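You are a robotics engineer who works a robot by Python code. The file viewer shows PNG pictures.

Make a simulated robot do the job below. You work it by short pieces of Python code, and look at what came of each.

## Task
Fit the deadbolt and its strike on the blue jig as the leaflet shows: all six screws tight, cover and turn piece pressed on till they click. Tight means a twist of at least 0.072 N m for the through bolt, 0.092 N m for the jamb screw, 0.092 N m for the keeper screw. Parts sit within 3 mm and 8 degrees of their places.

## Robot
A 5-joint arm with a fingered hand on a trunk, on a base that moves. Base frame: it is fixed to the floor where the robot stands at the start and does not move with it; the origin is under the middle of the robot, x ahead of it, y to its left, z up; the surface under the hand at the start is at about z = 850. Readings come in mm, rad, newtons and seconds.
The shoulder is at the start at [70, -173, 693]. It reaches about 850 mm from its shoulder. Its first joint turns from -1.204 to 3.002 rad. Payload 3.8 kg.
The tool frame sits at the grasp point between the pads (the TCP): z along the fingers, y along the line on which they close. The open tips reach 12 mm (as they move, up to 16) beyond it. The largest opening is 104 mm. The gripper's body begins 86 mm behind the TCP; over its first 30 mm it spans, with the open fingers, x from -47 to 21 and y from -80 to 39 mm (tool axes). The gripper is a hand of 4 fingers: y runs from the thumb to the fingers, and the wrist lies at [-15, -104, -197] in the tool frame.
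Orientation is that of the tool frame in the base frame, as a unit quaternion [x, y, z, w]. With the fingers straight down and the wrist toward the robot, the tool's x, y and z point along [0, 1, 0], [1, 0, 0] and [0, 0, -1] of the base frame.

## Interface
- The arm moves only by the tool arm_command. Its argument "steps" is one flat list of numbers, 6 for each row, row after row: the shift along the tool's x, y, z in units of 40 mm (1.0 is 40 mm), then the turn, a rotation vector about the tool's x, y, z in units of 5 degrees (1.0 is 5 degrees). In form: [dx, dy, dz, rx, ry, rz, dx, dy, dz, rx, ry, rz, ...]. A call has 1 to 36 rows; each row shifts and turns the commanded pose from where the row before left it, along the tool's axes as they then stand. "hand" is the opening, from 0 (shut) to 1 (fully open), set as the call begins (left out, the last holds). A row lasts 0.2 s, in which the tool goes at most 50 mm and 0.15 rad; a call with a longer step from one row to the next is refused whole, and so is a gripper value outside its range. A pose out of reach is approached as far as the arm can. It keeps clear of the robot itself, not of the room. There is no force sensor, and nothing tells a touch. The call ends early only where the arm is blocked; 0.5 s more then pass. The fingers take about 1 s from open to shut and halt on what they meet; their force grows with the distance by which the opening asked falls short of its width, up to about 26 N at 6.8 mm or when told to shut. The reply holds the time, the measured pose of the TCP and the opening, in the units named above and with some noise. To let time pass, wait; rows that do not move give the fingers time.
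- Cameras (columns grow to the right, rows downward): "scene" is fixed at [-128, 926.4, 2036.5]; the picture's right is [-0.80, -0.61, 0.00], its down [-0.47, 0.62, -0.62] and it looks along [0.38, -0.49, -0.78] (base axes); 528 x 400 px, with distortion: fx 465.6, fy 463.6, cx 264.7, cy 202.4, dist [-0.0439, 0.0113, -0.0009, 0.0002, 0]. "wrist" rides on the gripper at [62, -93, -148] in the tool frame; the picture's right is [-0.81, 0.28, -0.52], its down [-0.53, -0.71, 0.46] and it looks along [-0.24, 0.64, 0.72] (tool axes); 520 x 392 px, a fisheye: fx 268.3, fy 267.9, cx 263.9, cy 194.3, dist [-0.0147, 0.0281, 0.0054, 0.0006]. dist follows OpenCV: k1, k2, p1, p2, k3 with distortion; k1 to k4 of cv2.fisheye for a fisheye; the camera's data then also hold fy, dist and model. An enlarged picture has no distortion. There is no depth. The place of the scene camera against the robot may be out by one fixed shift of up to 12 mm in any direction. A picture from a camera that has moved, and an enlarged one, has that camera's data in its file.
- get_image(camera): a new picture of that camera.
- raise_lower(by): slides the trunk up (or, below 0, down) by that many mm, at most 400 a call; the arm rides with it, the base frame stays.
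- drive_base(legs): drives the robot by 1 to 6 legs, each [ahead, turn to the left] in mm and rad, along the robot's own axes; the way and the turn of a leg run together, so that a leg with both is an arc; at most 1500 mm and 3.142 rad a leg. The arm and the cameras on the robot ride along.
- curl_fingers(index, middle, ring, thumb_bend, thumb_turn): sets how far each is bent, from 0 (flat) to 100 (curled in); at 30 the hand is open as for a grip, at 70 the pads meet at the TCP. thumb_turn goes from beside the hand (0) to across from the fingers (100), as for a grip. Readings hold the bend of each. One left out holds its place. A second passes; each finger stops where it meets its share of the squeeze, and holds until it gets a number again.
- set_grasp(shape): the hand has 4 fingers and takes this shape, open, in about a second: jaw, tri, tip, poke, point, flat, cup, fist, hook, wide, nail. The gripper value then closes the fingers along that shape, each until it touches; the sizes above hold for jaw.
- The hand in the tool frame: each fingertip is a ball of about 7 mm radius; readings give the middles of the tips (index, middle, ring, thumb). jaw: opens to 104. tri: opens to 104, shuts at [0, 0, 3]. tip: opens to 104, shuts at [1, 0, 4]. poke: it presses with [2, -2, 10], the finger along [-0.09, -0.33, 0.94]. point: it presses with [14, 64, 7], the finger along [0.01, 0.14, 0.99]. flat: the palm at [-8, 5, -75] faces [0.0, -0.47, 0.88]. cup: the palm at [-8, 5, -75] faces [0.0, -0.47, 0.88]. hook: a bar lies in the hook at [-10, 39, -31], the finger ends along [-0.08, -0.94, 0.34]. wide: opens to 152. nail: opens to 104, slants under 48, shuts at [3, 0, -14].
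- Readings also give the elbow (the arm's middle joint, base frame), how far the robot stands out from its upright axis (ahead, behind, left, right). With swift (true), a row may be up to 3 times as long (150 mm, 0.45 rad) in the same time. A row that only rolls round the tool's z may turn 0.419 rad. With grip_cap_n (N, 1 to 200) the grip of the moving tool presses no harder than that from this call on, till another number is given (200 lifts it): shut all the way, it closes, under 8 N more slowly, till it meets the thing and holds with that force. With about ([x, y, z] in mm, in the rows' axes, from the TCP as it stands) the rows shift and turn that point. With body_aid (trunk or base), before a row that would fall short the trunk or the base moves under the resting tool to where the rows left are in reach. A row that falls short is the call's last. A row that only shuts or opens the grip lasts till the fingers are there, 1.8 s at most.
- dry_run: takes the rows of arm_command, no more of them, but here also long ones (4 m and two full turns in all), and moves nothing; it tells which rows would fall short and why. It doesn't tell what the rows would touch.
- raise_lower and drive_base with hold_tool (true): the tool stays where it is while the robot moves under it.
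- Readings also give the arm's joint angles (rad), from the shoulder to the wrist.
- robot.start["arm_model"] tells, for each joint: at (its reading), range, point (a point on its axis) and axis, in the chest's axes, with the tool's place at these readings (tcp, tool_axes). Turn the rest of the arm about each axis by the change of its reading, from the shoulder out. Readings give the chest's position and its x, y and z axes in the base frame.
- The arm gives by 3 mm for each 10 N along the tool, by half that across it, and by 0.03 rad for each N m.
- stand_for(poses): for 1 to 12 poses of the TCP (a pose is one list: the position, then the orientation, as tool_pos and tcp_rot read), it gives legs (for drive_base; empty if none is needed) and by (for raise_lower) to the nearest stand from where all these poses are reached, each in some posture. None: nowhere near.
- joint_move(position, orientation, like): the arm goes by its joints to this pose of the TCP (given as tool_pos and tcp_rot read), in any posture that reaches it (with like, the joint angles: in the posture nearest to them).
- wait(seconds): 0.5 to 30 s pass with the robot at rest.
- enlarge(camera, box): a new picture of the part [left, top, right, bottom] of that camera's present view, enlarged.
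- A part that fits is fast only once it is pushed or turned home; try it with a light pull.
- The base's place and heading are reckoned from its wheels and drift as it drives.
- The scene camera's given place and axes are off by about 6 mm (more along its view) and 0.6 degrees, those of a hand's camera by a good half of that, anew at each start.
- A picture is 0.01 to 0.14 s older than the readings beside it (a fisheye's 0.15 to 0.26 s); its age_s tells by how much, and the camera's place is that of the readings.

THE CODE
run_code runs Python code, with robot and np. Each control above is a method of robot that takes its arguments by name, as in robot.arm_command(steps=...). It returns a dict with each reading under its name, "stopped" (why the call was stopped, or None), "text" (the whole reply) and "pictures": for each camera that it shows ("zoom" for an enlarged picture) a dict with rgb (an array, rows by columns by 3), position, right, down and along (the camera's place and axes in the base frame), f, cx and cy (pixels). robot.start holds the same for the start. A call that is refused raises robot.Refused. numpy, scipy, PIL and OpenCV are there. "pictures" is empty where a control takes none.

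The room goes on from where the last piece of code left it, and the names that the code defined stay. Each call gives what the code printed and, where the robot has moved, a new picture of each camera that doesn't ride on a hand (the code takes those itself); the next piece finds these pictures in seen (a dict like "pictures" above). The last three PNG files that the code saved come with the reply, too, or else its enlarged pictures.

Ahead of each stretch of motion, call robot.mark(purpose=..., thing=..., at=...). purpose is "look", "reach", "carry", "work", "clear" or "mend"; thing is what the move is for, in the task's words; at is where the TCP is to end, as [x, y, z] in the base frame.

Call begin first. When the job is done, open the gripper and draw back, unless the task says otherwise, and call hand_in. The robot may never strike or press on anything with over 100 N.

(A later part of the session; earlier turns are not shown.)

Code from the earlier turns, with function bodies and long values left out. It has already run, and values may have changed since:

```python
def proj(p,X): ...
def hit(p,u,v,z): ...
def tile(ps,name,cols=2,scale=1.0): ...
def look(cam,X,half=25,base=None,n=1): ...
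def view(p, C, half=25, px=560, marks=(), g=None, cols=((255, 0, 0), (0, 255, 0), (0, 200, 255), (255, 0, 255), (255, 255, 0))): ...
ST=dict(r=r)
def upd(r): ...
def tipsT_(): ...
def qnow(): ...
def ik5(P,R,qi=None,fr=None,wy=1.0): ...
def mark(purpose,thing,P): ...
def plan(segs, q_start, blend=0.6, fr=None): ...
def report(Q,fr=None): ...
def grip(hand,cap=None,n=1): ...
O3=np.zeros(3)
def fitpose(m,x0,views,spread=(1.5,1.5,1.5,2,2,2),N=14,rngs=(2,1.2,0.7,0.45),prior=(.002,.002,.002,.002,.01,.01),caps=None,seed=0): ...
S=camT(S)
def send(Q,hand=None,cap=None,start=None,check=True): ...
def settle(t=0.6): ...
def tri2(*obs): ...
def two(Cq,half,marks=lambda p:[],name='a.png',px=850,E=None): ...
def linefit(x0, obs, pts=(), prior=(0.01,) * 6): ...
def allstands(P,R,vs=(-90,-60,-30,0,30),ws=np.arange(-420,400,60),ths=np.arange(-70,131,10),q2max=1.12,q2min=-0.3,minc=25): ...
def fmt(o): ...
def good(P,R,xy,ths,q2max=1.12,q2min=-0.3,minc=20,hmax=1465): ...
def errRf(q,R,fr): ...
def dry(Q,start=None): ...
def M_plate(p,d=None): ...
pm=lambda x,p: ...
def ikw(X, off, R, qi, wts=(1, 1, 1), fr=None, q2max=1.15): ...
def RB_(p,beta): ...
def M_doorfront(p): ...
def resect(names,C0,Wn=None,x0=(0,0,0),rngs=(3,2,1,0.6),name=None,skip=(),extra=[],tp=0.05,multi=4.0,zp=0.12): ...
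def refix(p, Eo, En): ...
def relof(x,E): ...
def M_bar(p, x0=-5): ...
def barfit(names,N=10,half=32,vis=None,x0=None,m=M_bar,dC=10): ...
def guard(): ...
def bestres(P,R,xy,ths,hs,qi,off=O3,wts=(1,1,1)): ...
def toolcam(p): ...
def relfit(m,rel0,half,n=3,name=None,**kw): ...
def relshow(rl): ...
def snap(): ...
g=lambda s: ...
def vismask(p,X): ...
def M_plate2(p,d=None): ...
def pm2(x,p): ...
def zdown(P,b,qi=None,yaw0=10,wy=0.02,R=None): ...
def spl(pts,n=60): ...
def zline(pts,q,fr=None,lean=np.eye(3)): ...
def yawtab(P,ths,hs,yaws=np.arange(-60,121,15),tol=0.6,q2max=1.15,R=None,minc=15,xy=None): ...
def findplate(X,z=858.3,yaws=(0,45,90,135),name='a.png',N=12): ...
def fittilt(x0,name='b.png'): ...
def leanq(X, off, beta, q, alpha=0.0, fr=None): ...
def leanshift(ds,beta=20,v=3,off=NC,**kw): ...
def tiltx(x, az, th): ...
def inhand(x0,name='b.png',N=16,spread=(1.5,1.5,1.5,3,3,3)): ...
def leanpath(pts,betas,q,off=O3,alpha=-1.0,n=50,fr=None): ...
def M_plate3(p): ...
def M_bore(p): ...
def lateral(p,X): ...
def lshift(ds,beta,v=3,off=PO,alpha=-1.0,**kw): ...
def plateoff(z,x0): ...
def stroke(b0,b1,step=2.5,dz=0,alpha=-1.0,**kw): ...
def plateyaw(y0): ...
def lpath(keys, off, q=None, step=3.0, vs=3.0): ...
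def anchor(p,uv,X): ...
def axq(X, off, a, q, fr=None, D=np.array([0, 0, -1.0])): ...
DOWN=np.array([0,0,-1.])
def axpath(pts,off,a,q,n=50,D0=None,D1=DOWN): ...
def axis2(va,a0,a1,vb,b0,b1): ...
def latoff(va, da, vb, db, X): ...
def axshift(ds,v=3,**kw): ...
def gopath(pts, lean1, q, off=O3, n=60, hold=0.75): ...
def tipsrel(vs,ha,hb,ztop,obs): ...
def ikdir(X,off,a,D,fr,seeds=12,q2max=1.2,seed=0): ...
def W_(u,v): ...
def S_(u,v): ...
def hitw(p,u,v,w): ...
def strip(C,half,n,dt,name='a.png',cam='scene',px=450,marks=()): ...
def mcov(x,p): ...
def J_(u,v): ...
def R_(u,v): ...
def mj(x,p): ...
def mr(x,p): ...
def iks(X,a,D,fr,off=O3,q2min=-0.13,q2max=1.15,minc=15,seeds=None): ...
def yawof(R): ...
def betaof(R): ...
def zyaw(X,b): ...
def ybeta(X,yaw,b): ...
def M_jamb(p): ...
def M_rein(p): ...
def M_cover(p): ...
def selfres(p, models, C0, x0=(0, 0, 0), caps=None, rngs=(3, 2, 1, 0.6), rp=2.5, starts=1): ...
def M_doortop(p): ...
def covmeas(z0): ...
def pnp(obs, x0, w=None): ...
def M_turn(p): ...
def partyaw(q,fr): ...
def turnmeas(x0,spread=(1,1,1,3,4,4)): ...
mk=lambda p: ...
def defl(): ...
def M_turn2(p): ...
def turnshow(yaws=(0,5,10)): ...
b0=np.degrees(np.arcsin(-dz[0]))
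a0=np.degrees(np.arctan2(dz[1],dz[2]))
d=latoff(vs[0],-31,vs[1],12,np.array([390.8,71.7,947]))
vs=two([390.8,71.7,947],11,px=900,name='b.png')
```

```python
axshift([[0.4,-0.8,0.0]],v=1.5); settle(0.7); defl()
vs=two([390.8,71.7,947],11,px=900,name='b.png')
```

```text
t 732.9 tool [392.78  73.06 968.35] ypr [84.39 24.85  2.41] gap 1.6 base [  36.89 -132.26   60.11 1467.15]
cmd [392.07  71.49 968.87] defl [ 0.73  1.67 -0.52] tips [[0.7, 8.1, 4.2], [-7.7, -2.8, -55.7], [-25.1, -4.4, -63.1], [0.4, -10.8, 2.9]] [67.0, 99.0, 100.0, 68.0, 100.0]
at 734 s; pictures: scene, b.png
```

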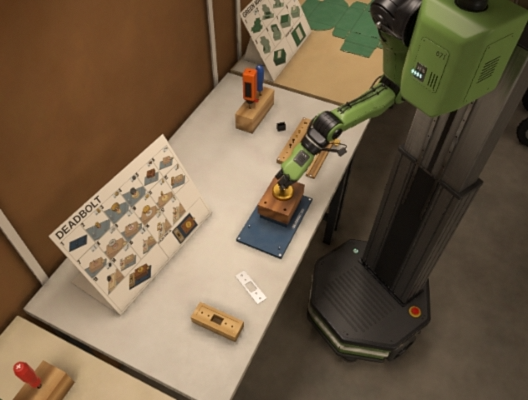

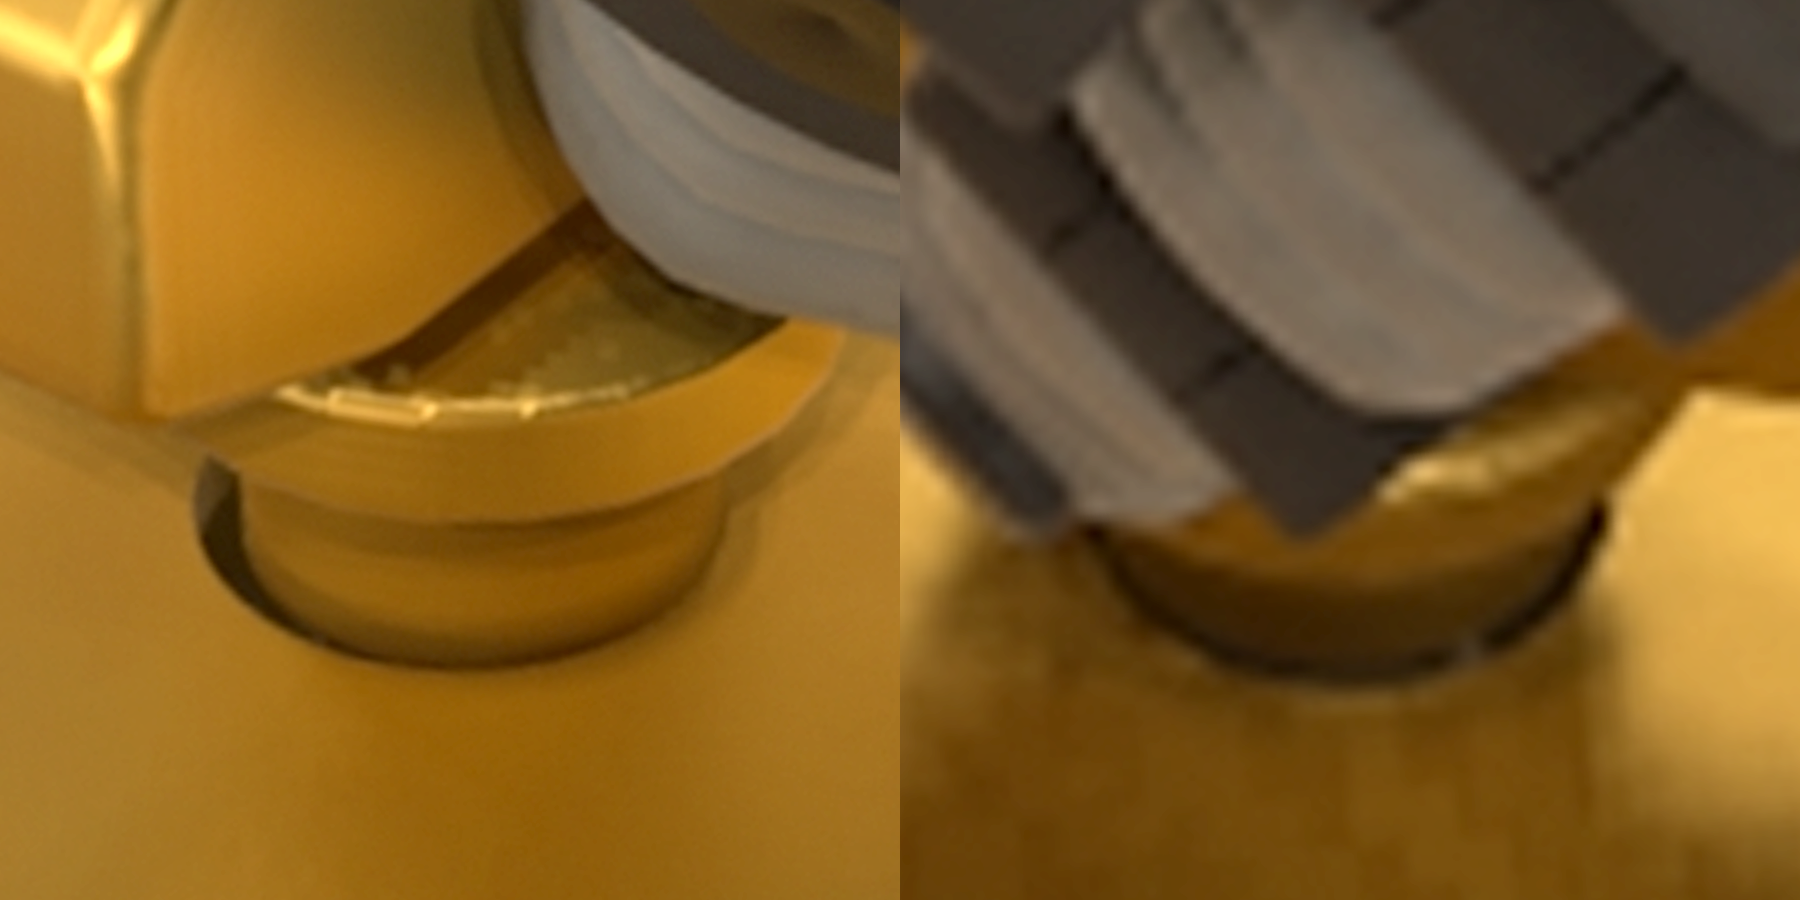

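```python
axshift([[-0.15,0.25,-2.0]],v=1.0); settle(0.7); defl()
vs=two([390.8,71.7,947],11,px=900,name='b.png')
```

```text
t 734.3 tool [391.61  71.77 967.25] ypr [84.39 24.85  2.41] gap 1.6 base [  36.89 -132.26   60.11 1467.15]
cmd [391.92  71.74 966.87] defl [-0.32  0.02  0.38] tips [[0.7, 8.1, 4.2], [-7.7, -2.8, -55.7], [-25.1, -4.4, -63.1], [0.4, -10.8, 2.9]] [67.0, 99.0, 100.0, 68.0, 100.0]
at 735 s; pictures: scene, b.png
```

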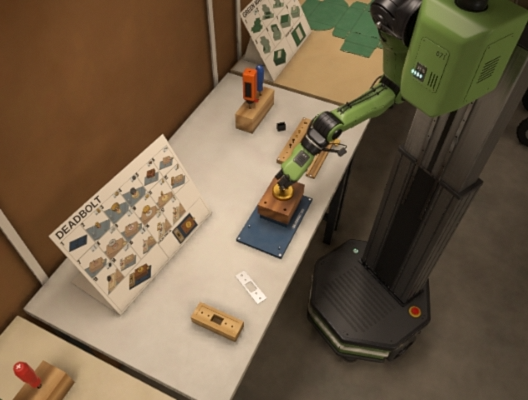

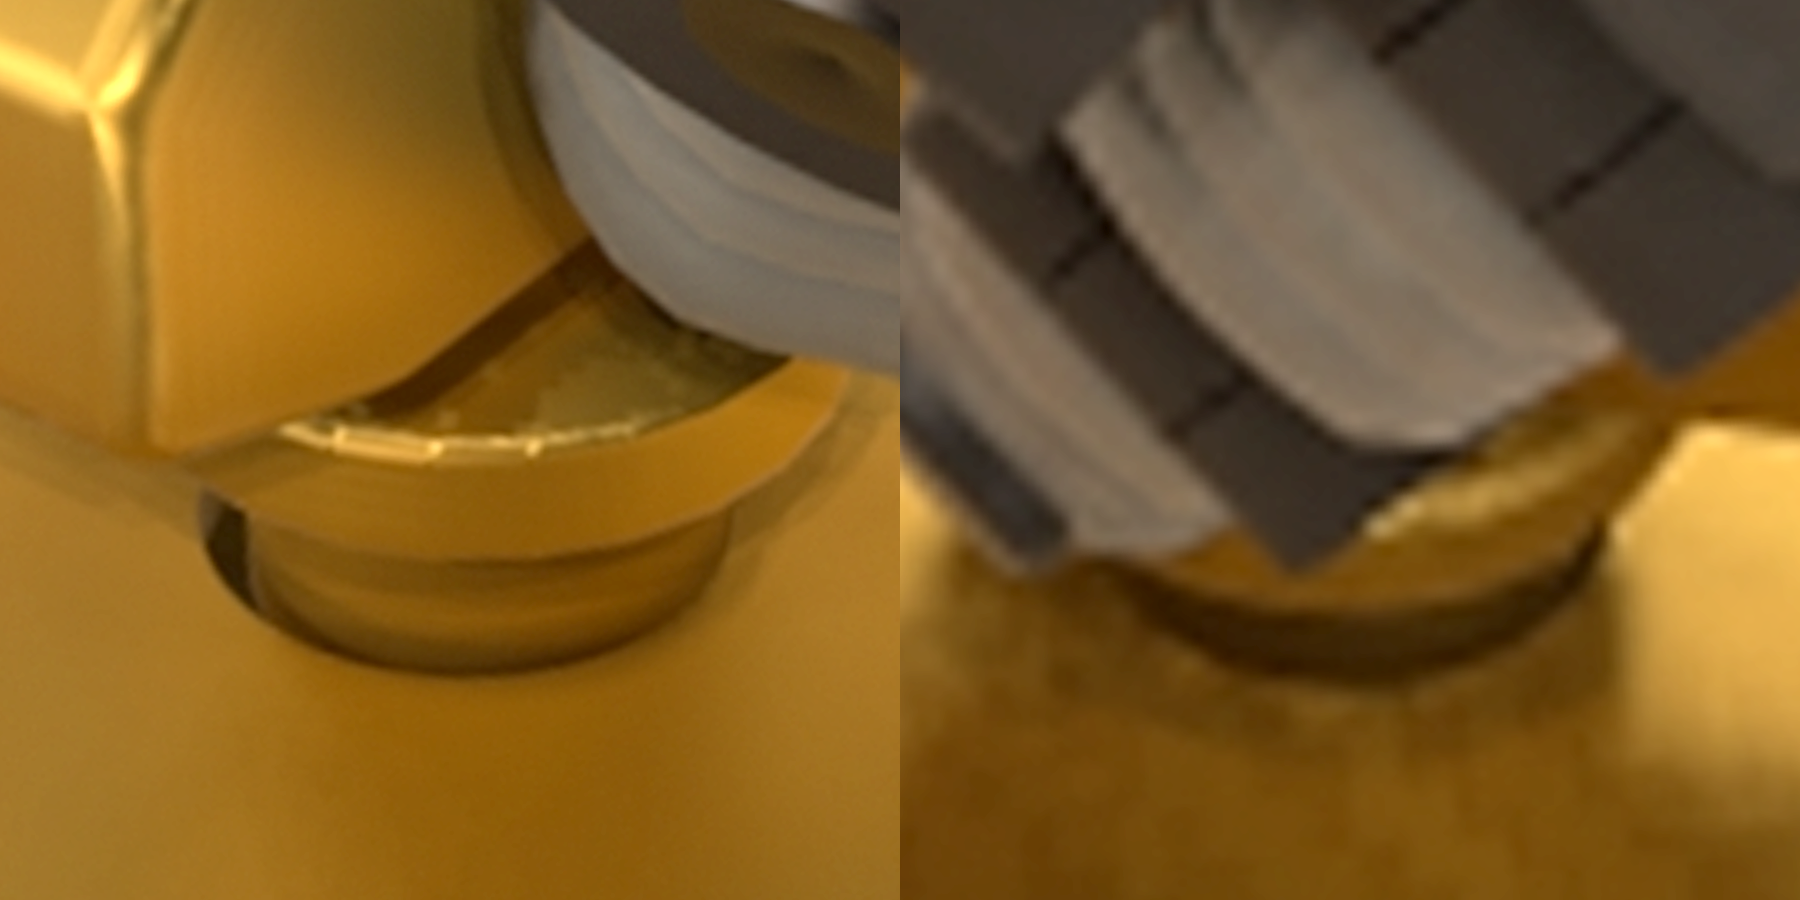

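```python
axshift([[-0.1,0.1,-5.4]],v=1.5); settle(0.6); defl()
pwf,ps=turnshow((-4,0,4))
x=fitpose(M_turn2,[390.8,71.7,945.8,0,0,0],[pwf,ps],spread=(0.5,0.5,0.5,4,2,2),N=24)
```

```text
t 736.3 tool [392.49  73.63 962.55] ypr [84.39 24.86  2.52] gap 1.6 base [  36.75 -132.43   60.11 1467.15]
cmd [391.82  71.85 961.47] defl [ 0.67 -0.26  0.88] tips [[0.7, 8.1, 4.2], [-7.7, -2.8, -55.7], [-25.1, -4.4, -63.1], [-0.7, -11.0, 3.4]] [68.0, 99.0, 100.0, 68.0, 100.0]
selfres [-0.44 -0.38  0.75 -0.    0.02  0.  ] score 0.54 n 109
  score 0.392 [390.84  71.86 945.86  -0.72   1.1   -0.67]
  score 0.390 [390.84  71.71 945.95  -1.41   0.64  -0.91]
  score 0.389 [390.92  72.8  946.43   0.61   5.11  -1.87]
at 737 s; pictures: scene, a.png
```

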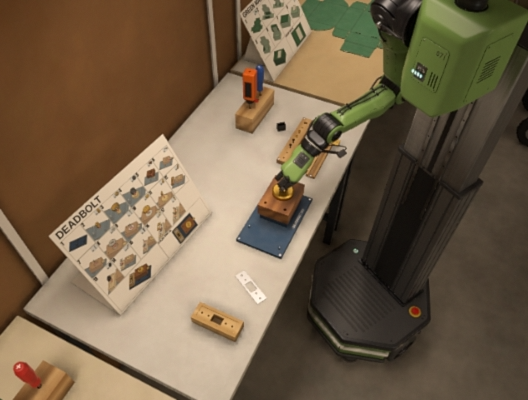

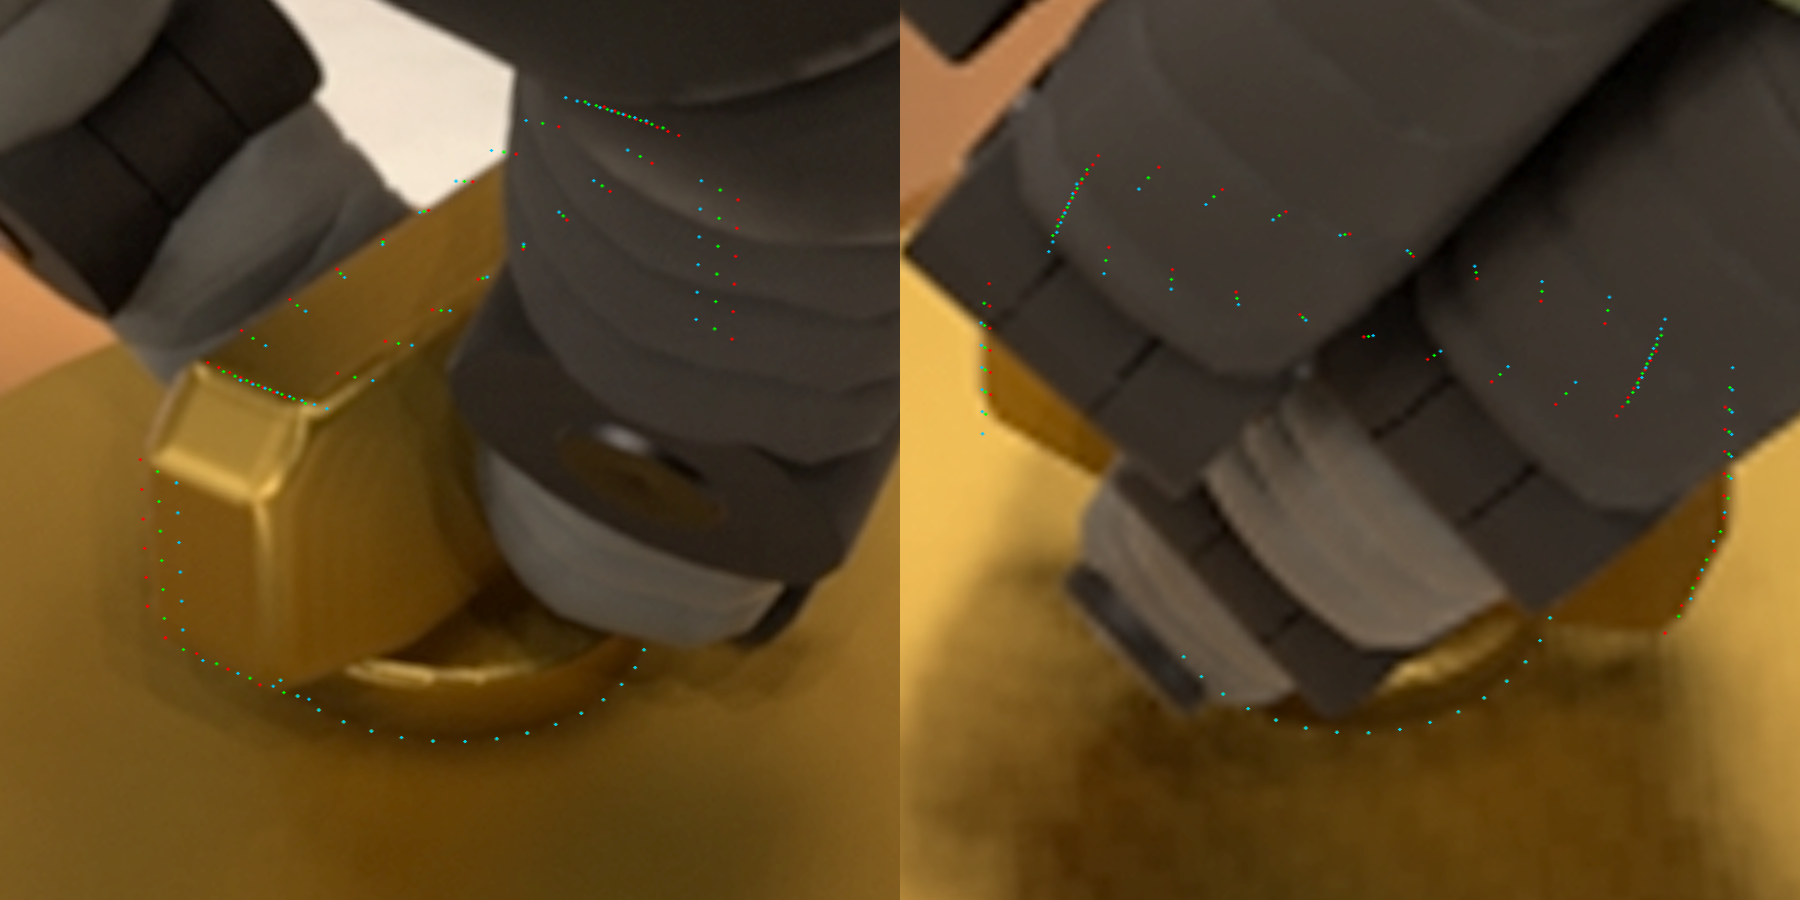

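```python
ZP=(ST['cmd'][0].copy(),ST['cmd'][1].copy())
mark('reach','turn piece',[392,73,990])
axshift([[0,0,1.0]],hand=26/104,cap=200); settle(0.5)
P,R=ST['cmd']; q=ik5(P,R,qnow())
Q1=lpath([(None,b0-2.0,a0),(P+[0,0,16],b0-2.0,a0)],O3,q,vs=2)
Q2=gopath([[391.5,72.5,988],[391.5,73,992]],(-2,-8),Q1[-1],n=30,hold=0.99)
Q=plan([(Q1,14),(Q2,22)],q); report(Q); send(Q)
r=upd(robot.set_grasp(shape='poke')); settle(0.5); defl(); print(tipsT_())
vs=two([390.8,71.7,972],26,px=900)
```

```text
t 737.5 tool [390.55  72.59 962.75] ypr [84.39 24.73  2.32] gap 3.6 base [  36.89 -132.26   60.11 1467.15]
yaw -> 83.3
from lean -25.3 -5.3 yaw -> 57.3
rows 11 clear (161, 'table') end [391.5  73.  992. ] [57.45  5.97  5.64] [-0.49  0.2   2.22 -0.95  0.2 ]
t 741.0 tool [390.98  73.73 992.25] ypr [57.48  6.1   5.68] gap 24.2 base [  36.87 -132.36   60.11 1467.15]
cmd [391.5  73.  992. ] defl [-0.37  0.49  0.25] tips [[2.5, 0.9, 2.9], [-9.0, -4.3, -46.8], [-24.4, -7.6, -54.8], [5.8, -3.0, -41.7]] [71.0, 93.0, 95.0, 100.0, 100.0]
[[ 389.814   75.874  989.413]
 [ 391.477   60.486 1038.299]
 [ 401.837   48.642 1046.325]
 [ 380.254   70.052 1032.887]]
at 743 s; pictures: scene, a.png
```

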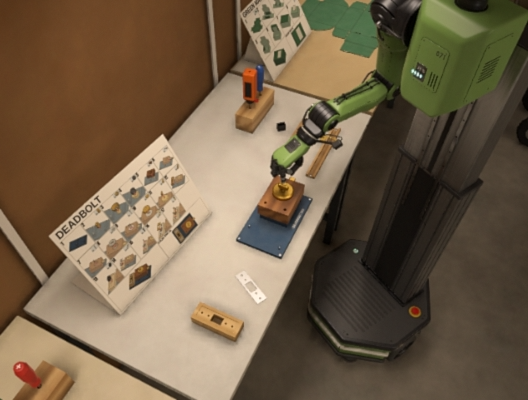

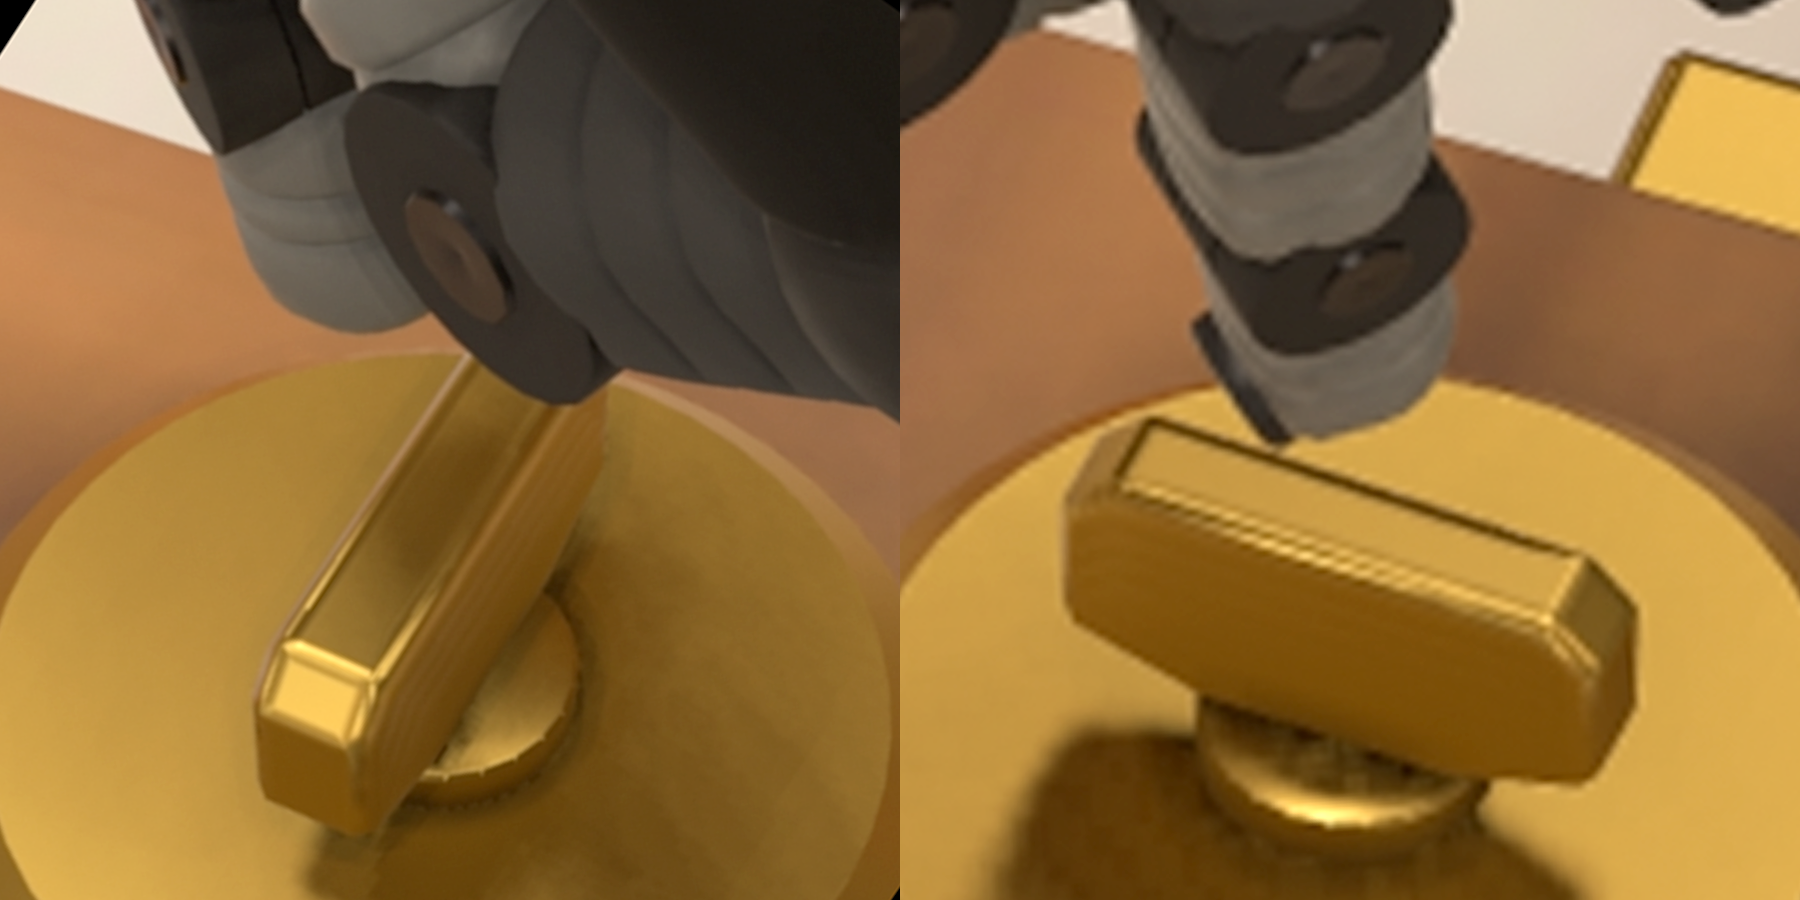

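```python
TOP=np.array([390.8,71.7,965.9]); print(proj(vs[1],TOP),proj(vs[0],TOP))
va=anchor(vs[0],(432,512),TOP)
X,e=tri2((va,(358,212)),(vs[1],(1335-900,320))); print(X,e, X-TOP)
print(hit(vs[1],1280-900,445,X[2]-5))
```

```text
[[449.5   518.847]] [[449.5   515.691]]
[390.374  76.296 989.122] [np.float64(0.6838920641648966), np.float64(0.6838920641650155)] [-0.426  4.596 23.222]
[390.833  82.719 984.122]
at 743 s; pictures: none, as the robot has not moved
```

```python
P,R=ST['cmd']; a=R.T@DOWN; off=np.array([2.5,0.9,2.9]); mark('work','turn piece',P+[0.6,-4,-17])
axshift([[0.6,-4.1,-9],[0,0,-7.2],[0,0,-3]],v=3); settle(0.6); defl()
vs=two([390.8,71.7,964],22,px=900,marks=mk)
```

```text
t 744.9 tool [393.37  69.88 976.75] ypr [57.6   6.14  5.79] gap 0.0 base [  35.15 -134.87   60.1  1465.95]
cmd [392.11  68.9  972.8 ] defl [2.11 1.63 4.45] tips [[1.9, -0.7, 2.4], [-9.0, -4.3, -46.8], [-24.4, -7.6, -54.8], [5.7, -4.5, -41.0]] [71.0, 93.0, 95.0, 100.0, 100.0]
at 746 s; pictures: scene, a.png
```

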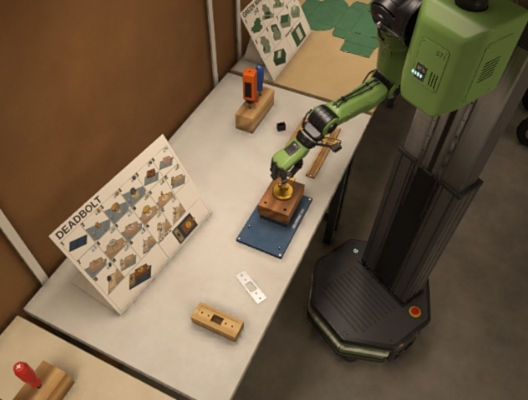

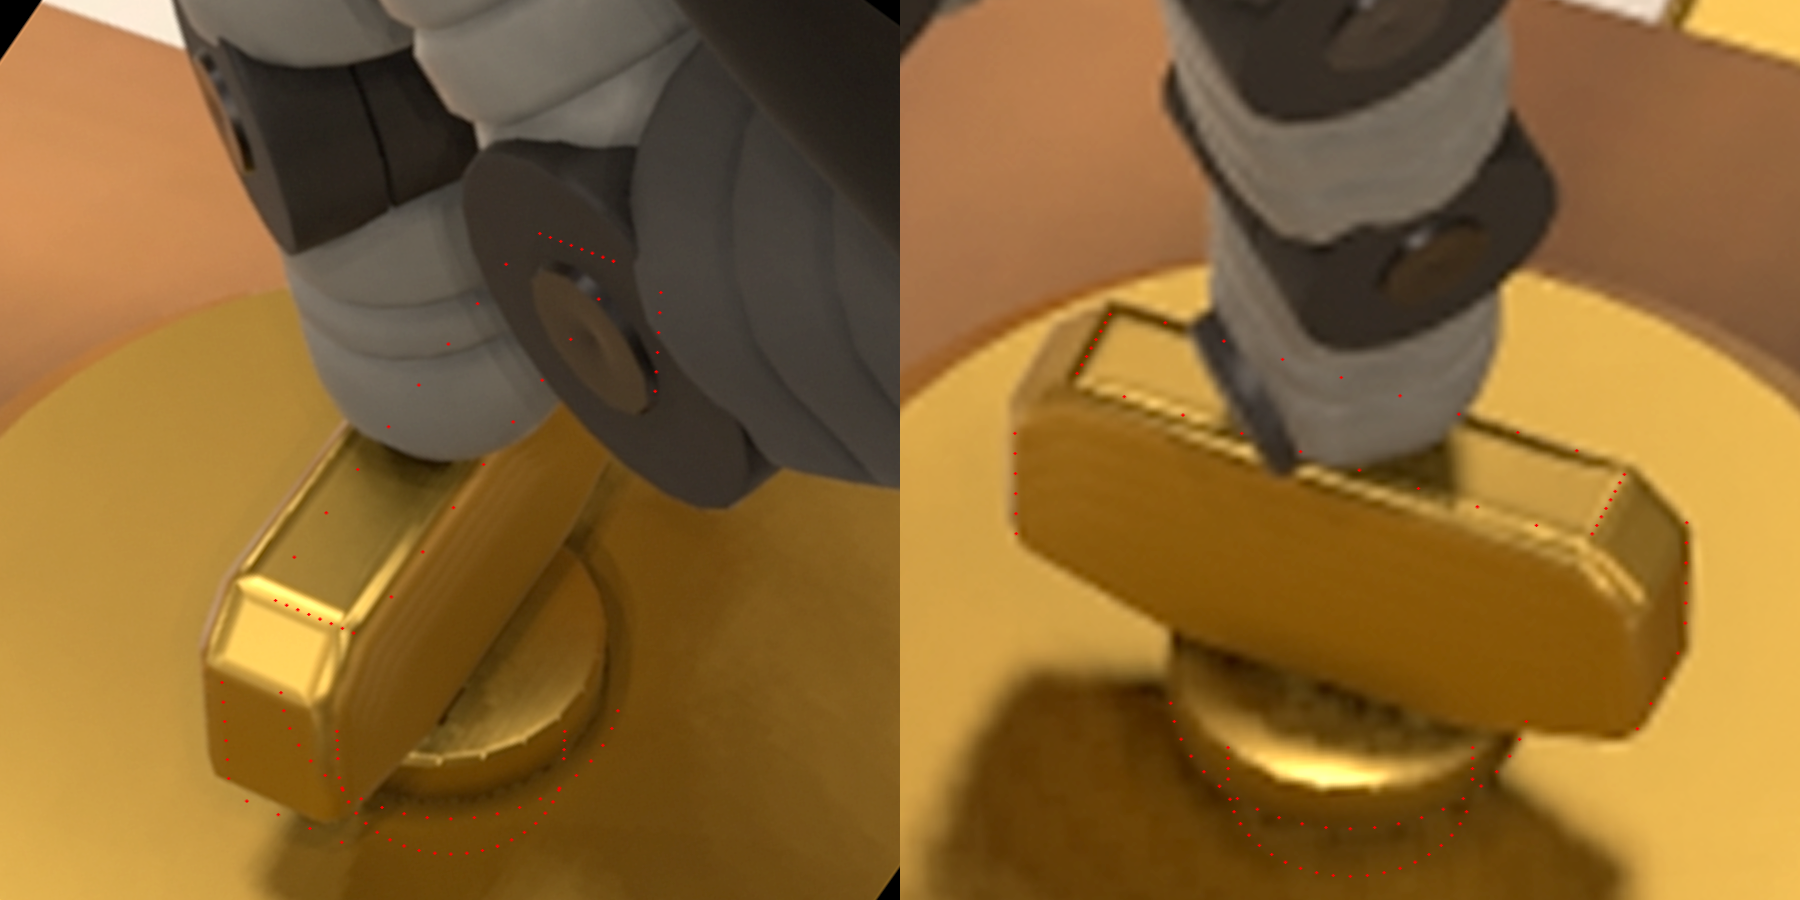

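```python
axshift([[0.3,0.6,-8]],v=1.5); settle(0.7); defl()
vs=two([390.8,71.7,964],22,px=900,marks=mk)
```

```text
t 747.2 tool [393.02  72.2  975.85] ypr [57.71  6.38  6.43] gap 0.0 base [  34.54 -134.85   60.1  1464.75]
cmd [392.41  69.5  964.8 ] defl [ 0.45  2.42 11.05] tips [[1.6, -1.0, 3.4], [-9.0, -4.3, -46.8], [-24.4, -7.6, -54.8], [5.3, -2.9, -40.6]] [71.0, 93.0, 95.0, 100.0, 100.0]
at 748 s; pictures: scene, a.png
```

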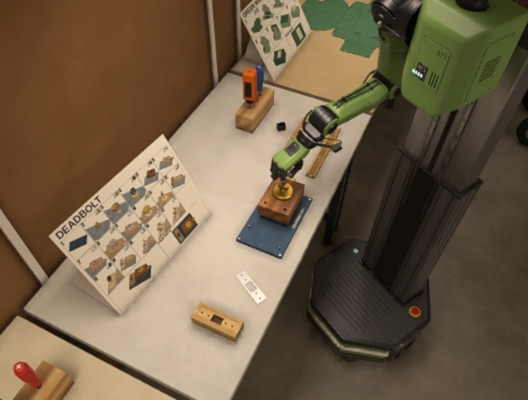

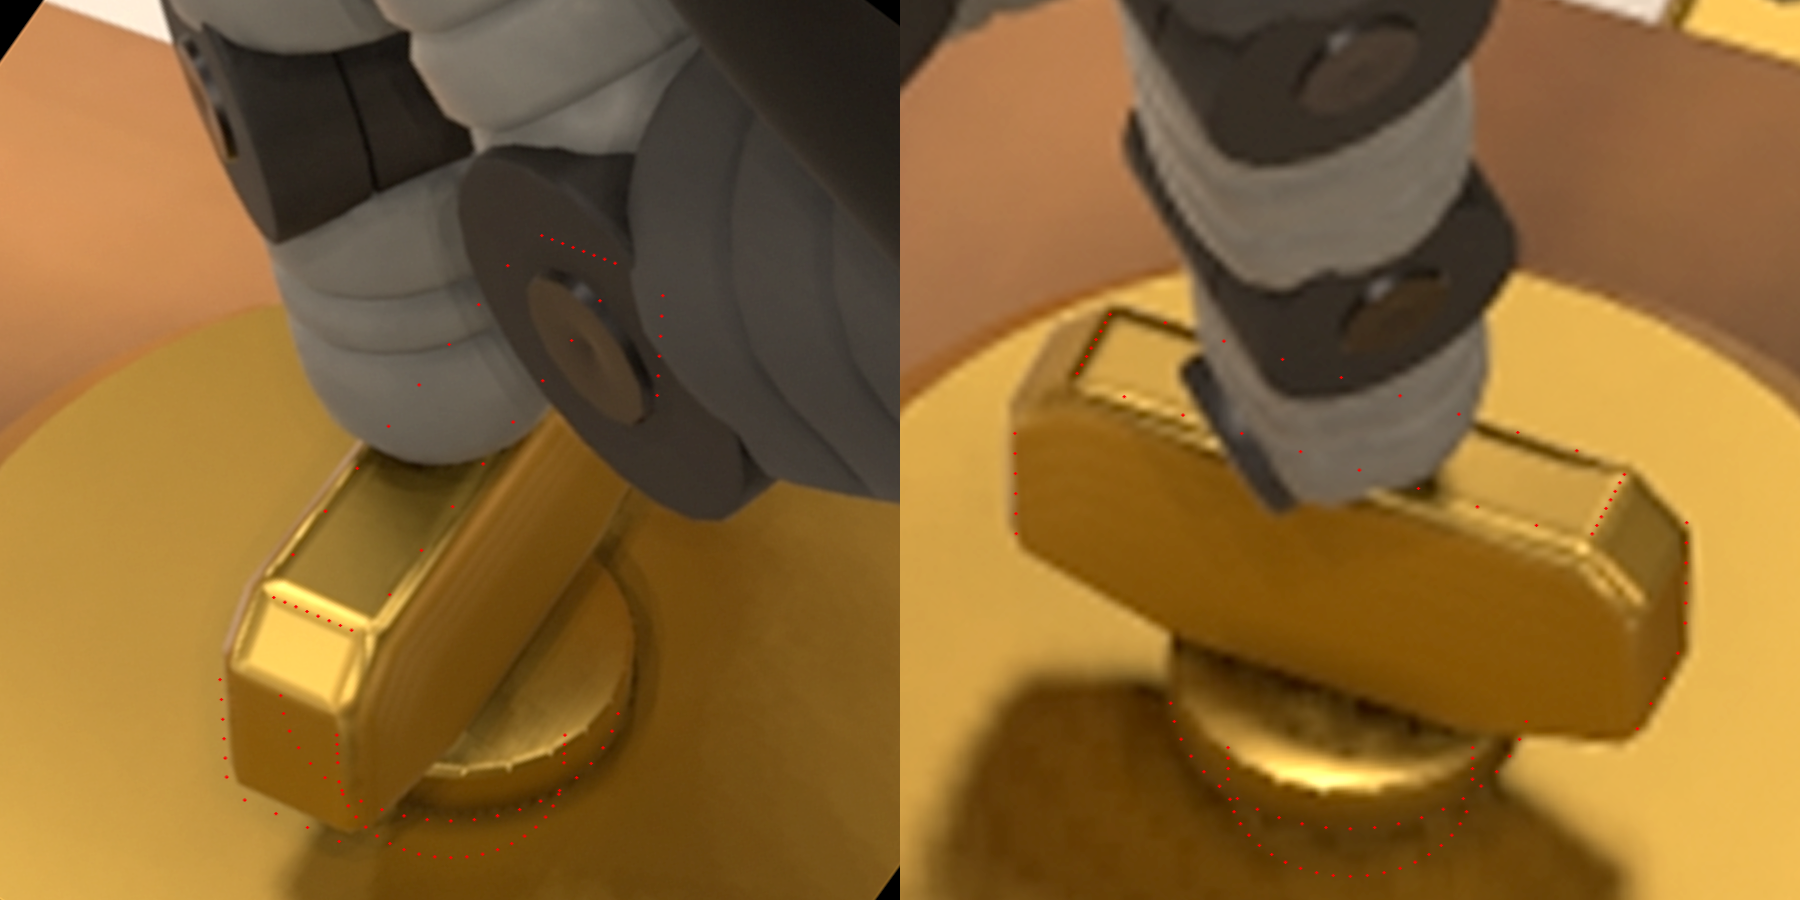

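```python
axshift([[0,-0.8,-2.5]],v=1.5); settle(0.6); defl()
sA=look('scene',np.array([390.8,71.7,955]),40,S,6)
mark('clear','turn piece',[392,71,992])
axshift([[0,0,14],[0,1,16]],v=6); 
r=upd(robot.set_grasp(shape='tip')); 
sB=look('scene',np.array([390.8,71.7,955]),40,S,6)
tile([view(p,[390.8,71.7,950],36,900,marks=mk(p)) for p in (sA,sB)],'a.png',2)
```

```text
t 748.8 tool [393.33  71.22 974.75] ypr [57.71  6.57  6.6 ] gap 0.0 base [  33.11 -135.38   60.11 1466.55]
cmd [392.4  68.7 962.3] defl [ 0.79  2.34 12.45] tips [[2.1, -1.2, 3.6], [-9.0, -4.3, -46.8], [-24.4, -7.6, -54.8], [5.7, -2.6, -41.0]] [71.0, 93.0, 95.0, 100.0, 100.0]
t 751.2 tool [392.84  70.81 992.45] ypr [57.03  5.97  5.59] gap 0.0 base [  35.89 -132.67   60.1  1466.15]
at 752 s; pictures: scene, a.png
```

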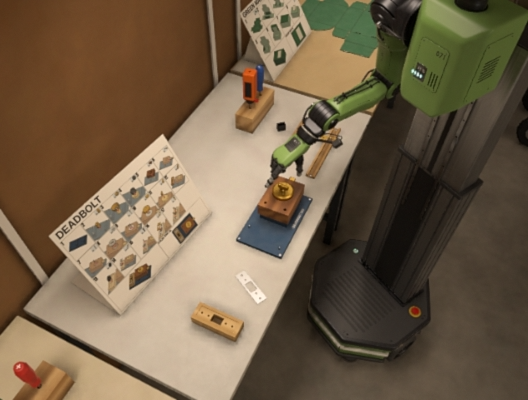

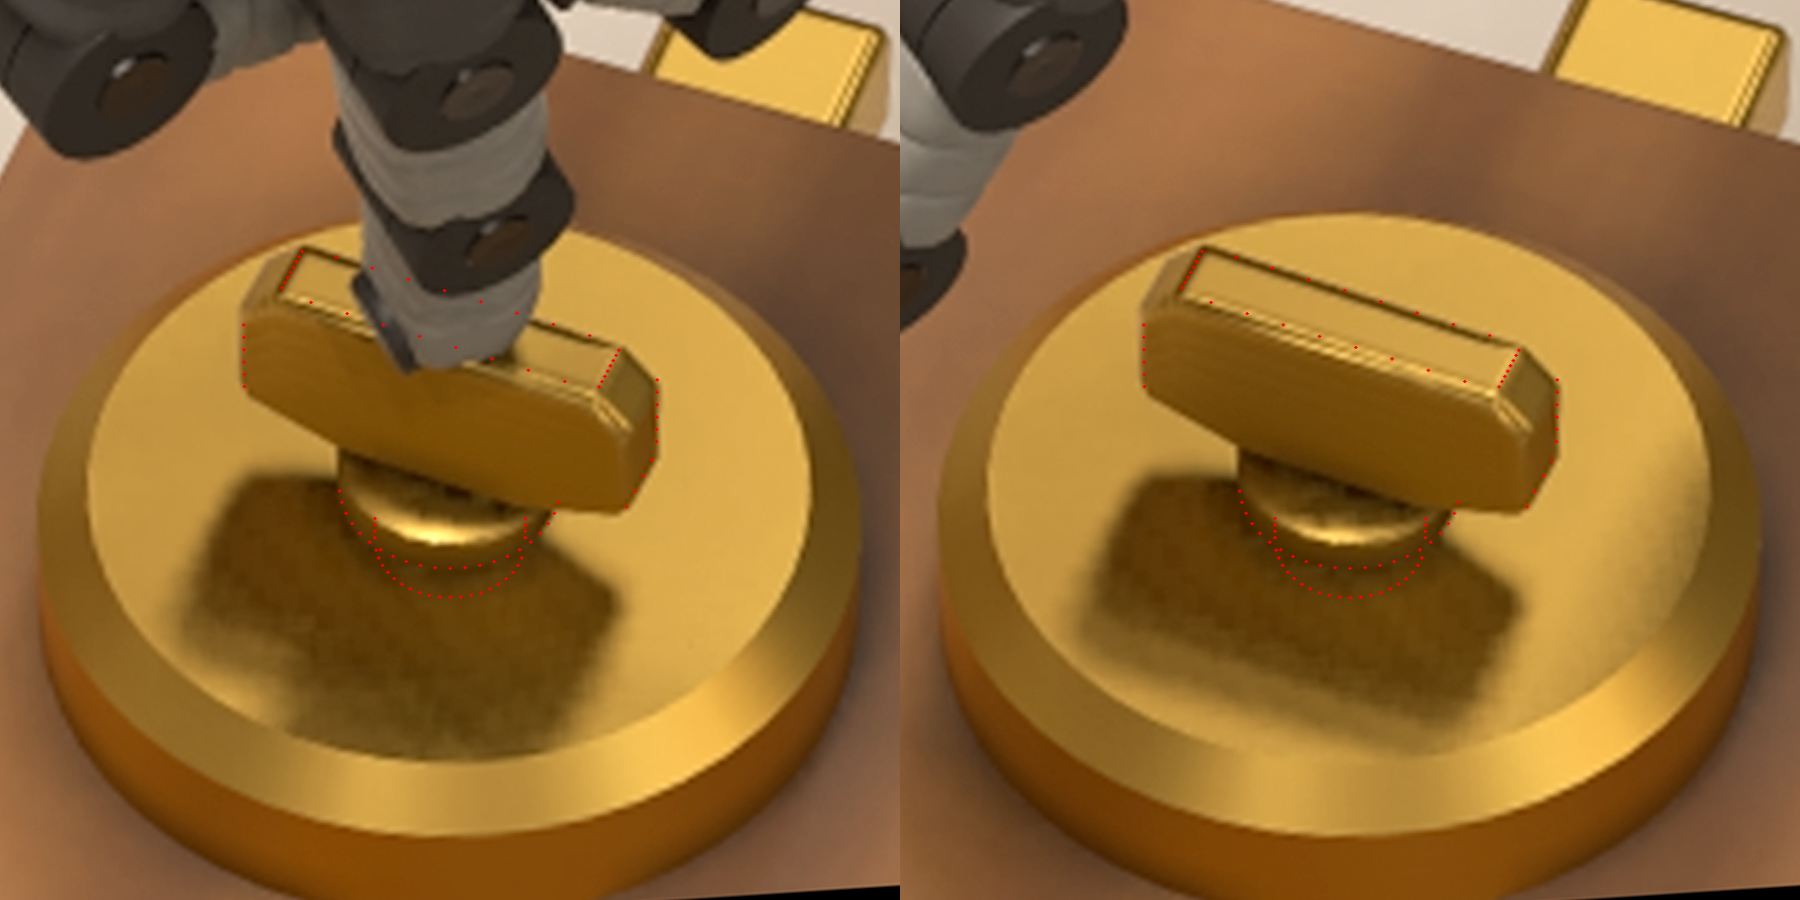

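```python
mark('reach','turn piece',[390.4,72.6,966.3]); q=ik5(*ST['cmd'],qnow())
Q1=gopath([[391.5,72,990],[390.4,72.6,982]],(-26.2,-2.4),q,n=30,hold=0.9)
Q2=[]; q_=Q1[-1]
for z in np.linspace(982,966.3,8)[1:]: q_,y=leanq(np.array([390.4,72.6,z]),O3,-26.2,q_,alpha=-2.4); Q2.append(q_)
Q=plan([(Q1,22),(Q2,8)],q); report(Q); send(Q,hand=24/104); settle(0.5); defl()
vs=two([390.8,71.7,957],24,px=900,marks=mk)
```

```text
from lean -1.9 -8.0 yaw -> 86.1
rows 13 clear (157, 'table') end [390.4  72.6 966.3] [86.79 25.38  0.73] [-0.49  0.1   2.14 -0.84 -0.54]
t 755.2 tool [390.21  73.47 965.75] ypr [87.   25.5   0.75] gap 23.2 base [  36.09 -132.71   60.11 1466.15]
cmd [390.4  72.6 966.3] defl [-0.27  0.99 -0.35] tips [[0.6, 19.3, 4.1], [-9.0, -4.3, -46.8], [-25.3, -6.9, -55.4], [-0.9, -20.5, 3.2]] [60.0, 93.0, 95.0, 61.0, 100.0]
at 756 s; pictures: scene, a.png
```

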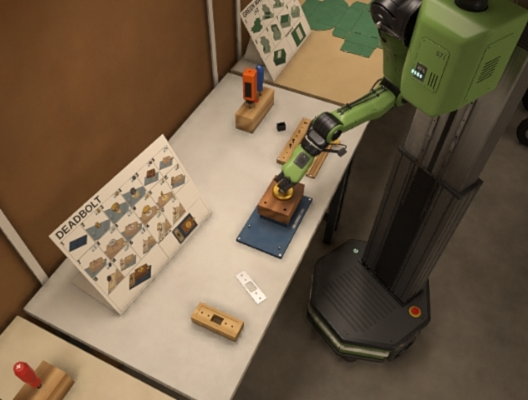

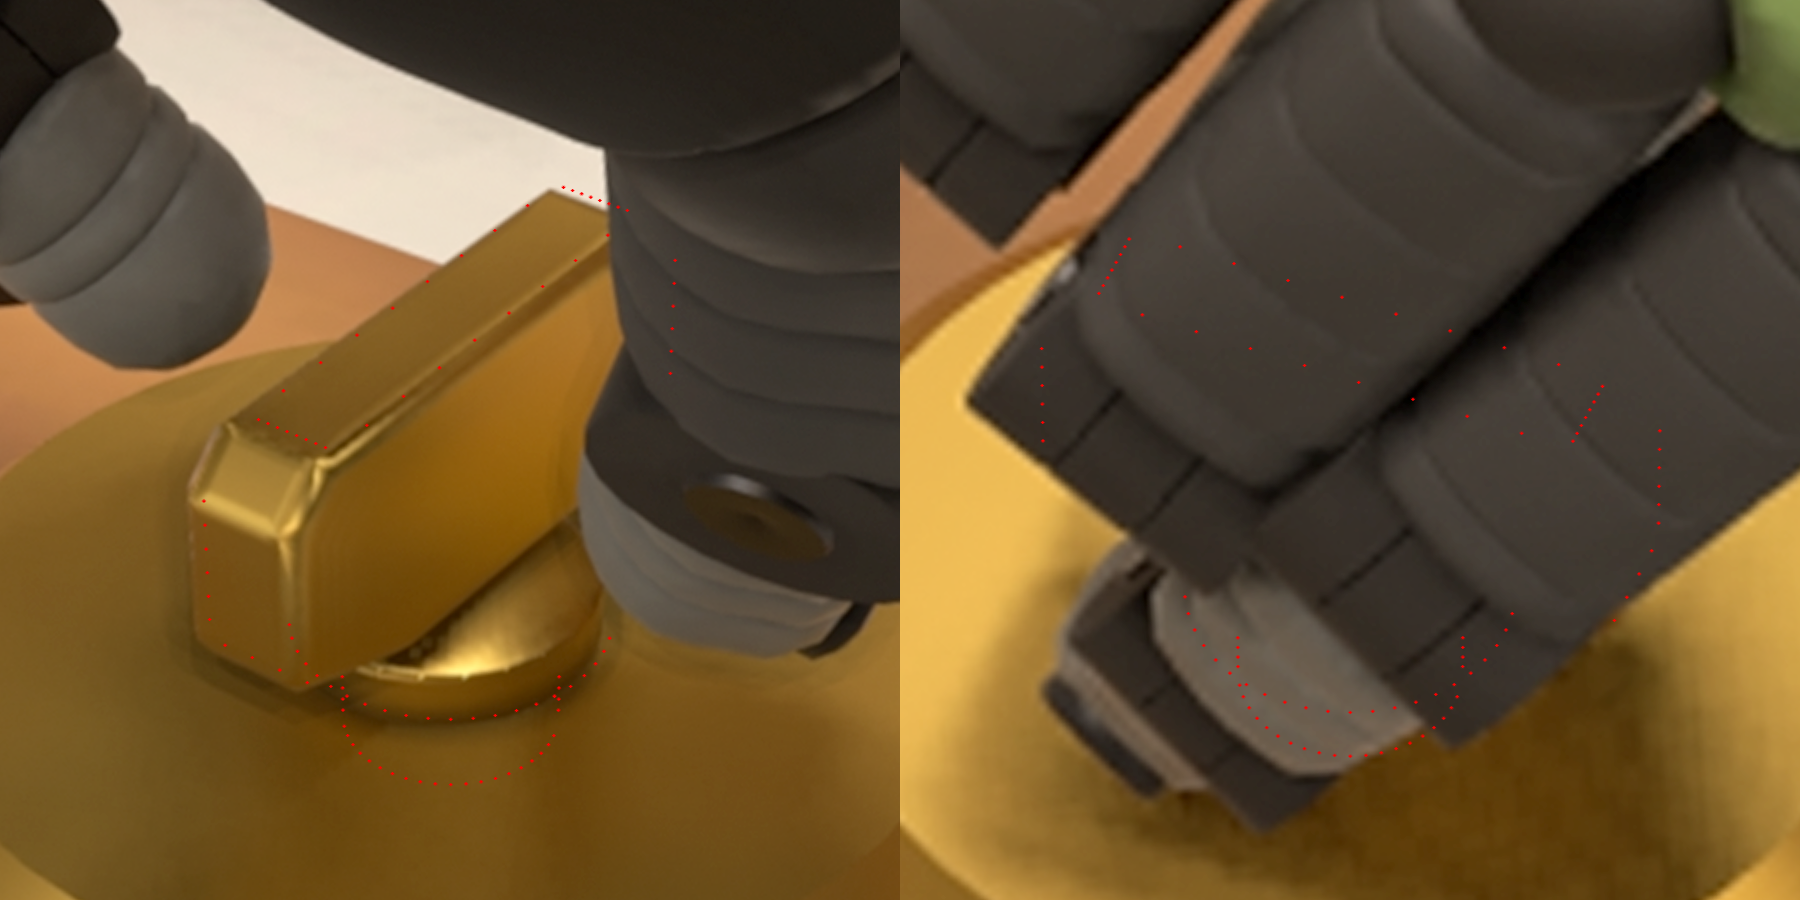

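```python
P,R=ST['cmd']; a=R.T@DOWN; off=O3; mark('work','turn piece',P+[0,0,4])
grip(0,cap=4); settle(0.5); vA=two([390.8,71.7,955],20,px=900,marks=mk,name='b.png')
axshift([[0,0,4.5]],v=1.5); settle(0.6); defl()
pwf,ps=turnshow((-1.5,))
```

```text
t 757.2 tool [389.88  73.33 965.95] ypr [87.   25.5   0.75] gap 1.4 base [  35.66 -132.83   60.11 1466.15]
[[0.3, 6.7, 5.2], [-9.1, -3.8, -51.9], [-24.6, -6.0, -59.7], [-0.3, -10.8, 2.9]] [67.0, 96.0, 98.0, 68.0, 100.0]
t 758.6 tool [389.66  72.25 969.95] ypr [87.   25.5   0.75] gap 1.3 base [  36.01 -132.59   60.11 1466.15]
cmd [390.4  72.6 970.8] defl [-0.54 -0.39 -1.05] tips [[0.3, 6.7, 5.2], [-8.6, -3.4, -54.4], [-25.2, -5.6, -62.1], [-0.3, -10.8, 2.9]] [67.0, 98.0, 100.0, 68.0, 100.0]
selfres [ 0.   -0.45  6.74 -0.01  0.    0.  ] score 0.59 n 110
at 759 s; pictures: scene, b.png, a.png
```

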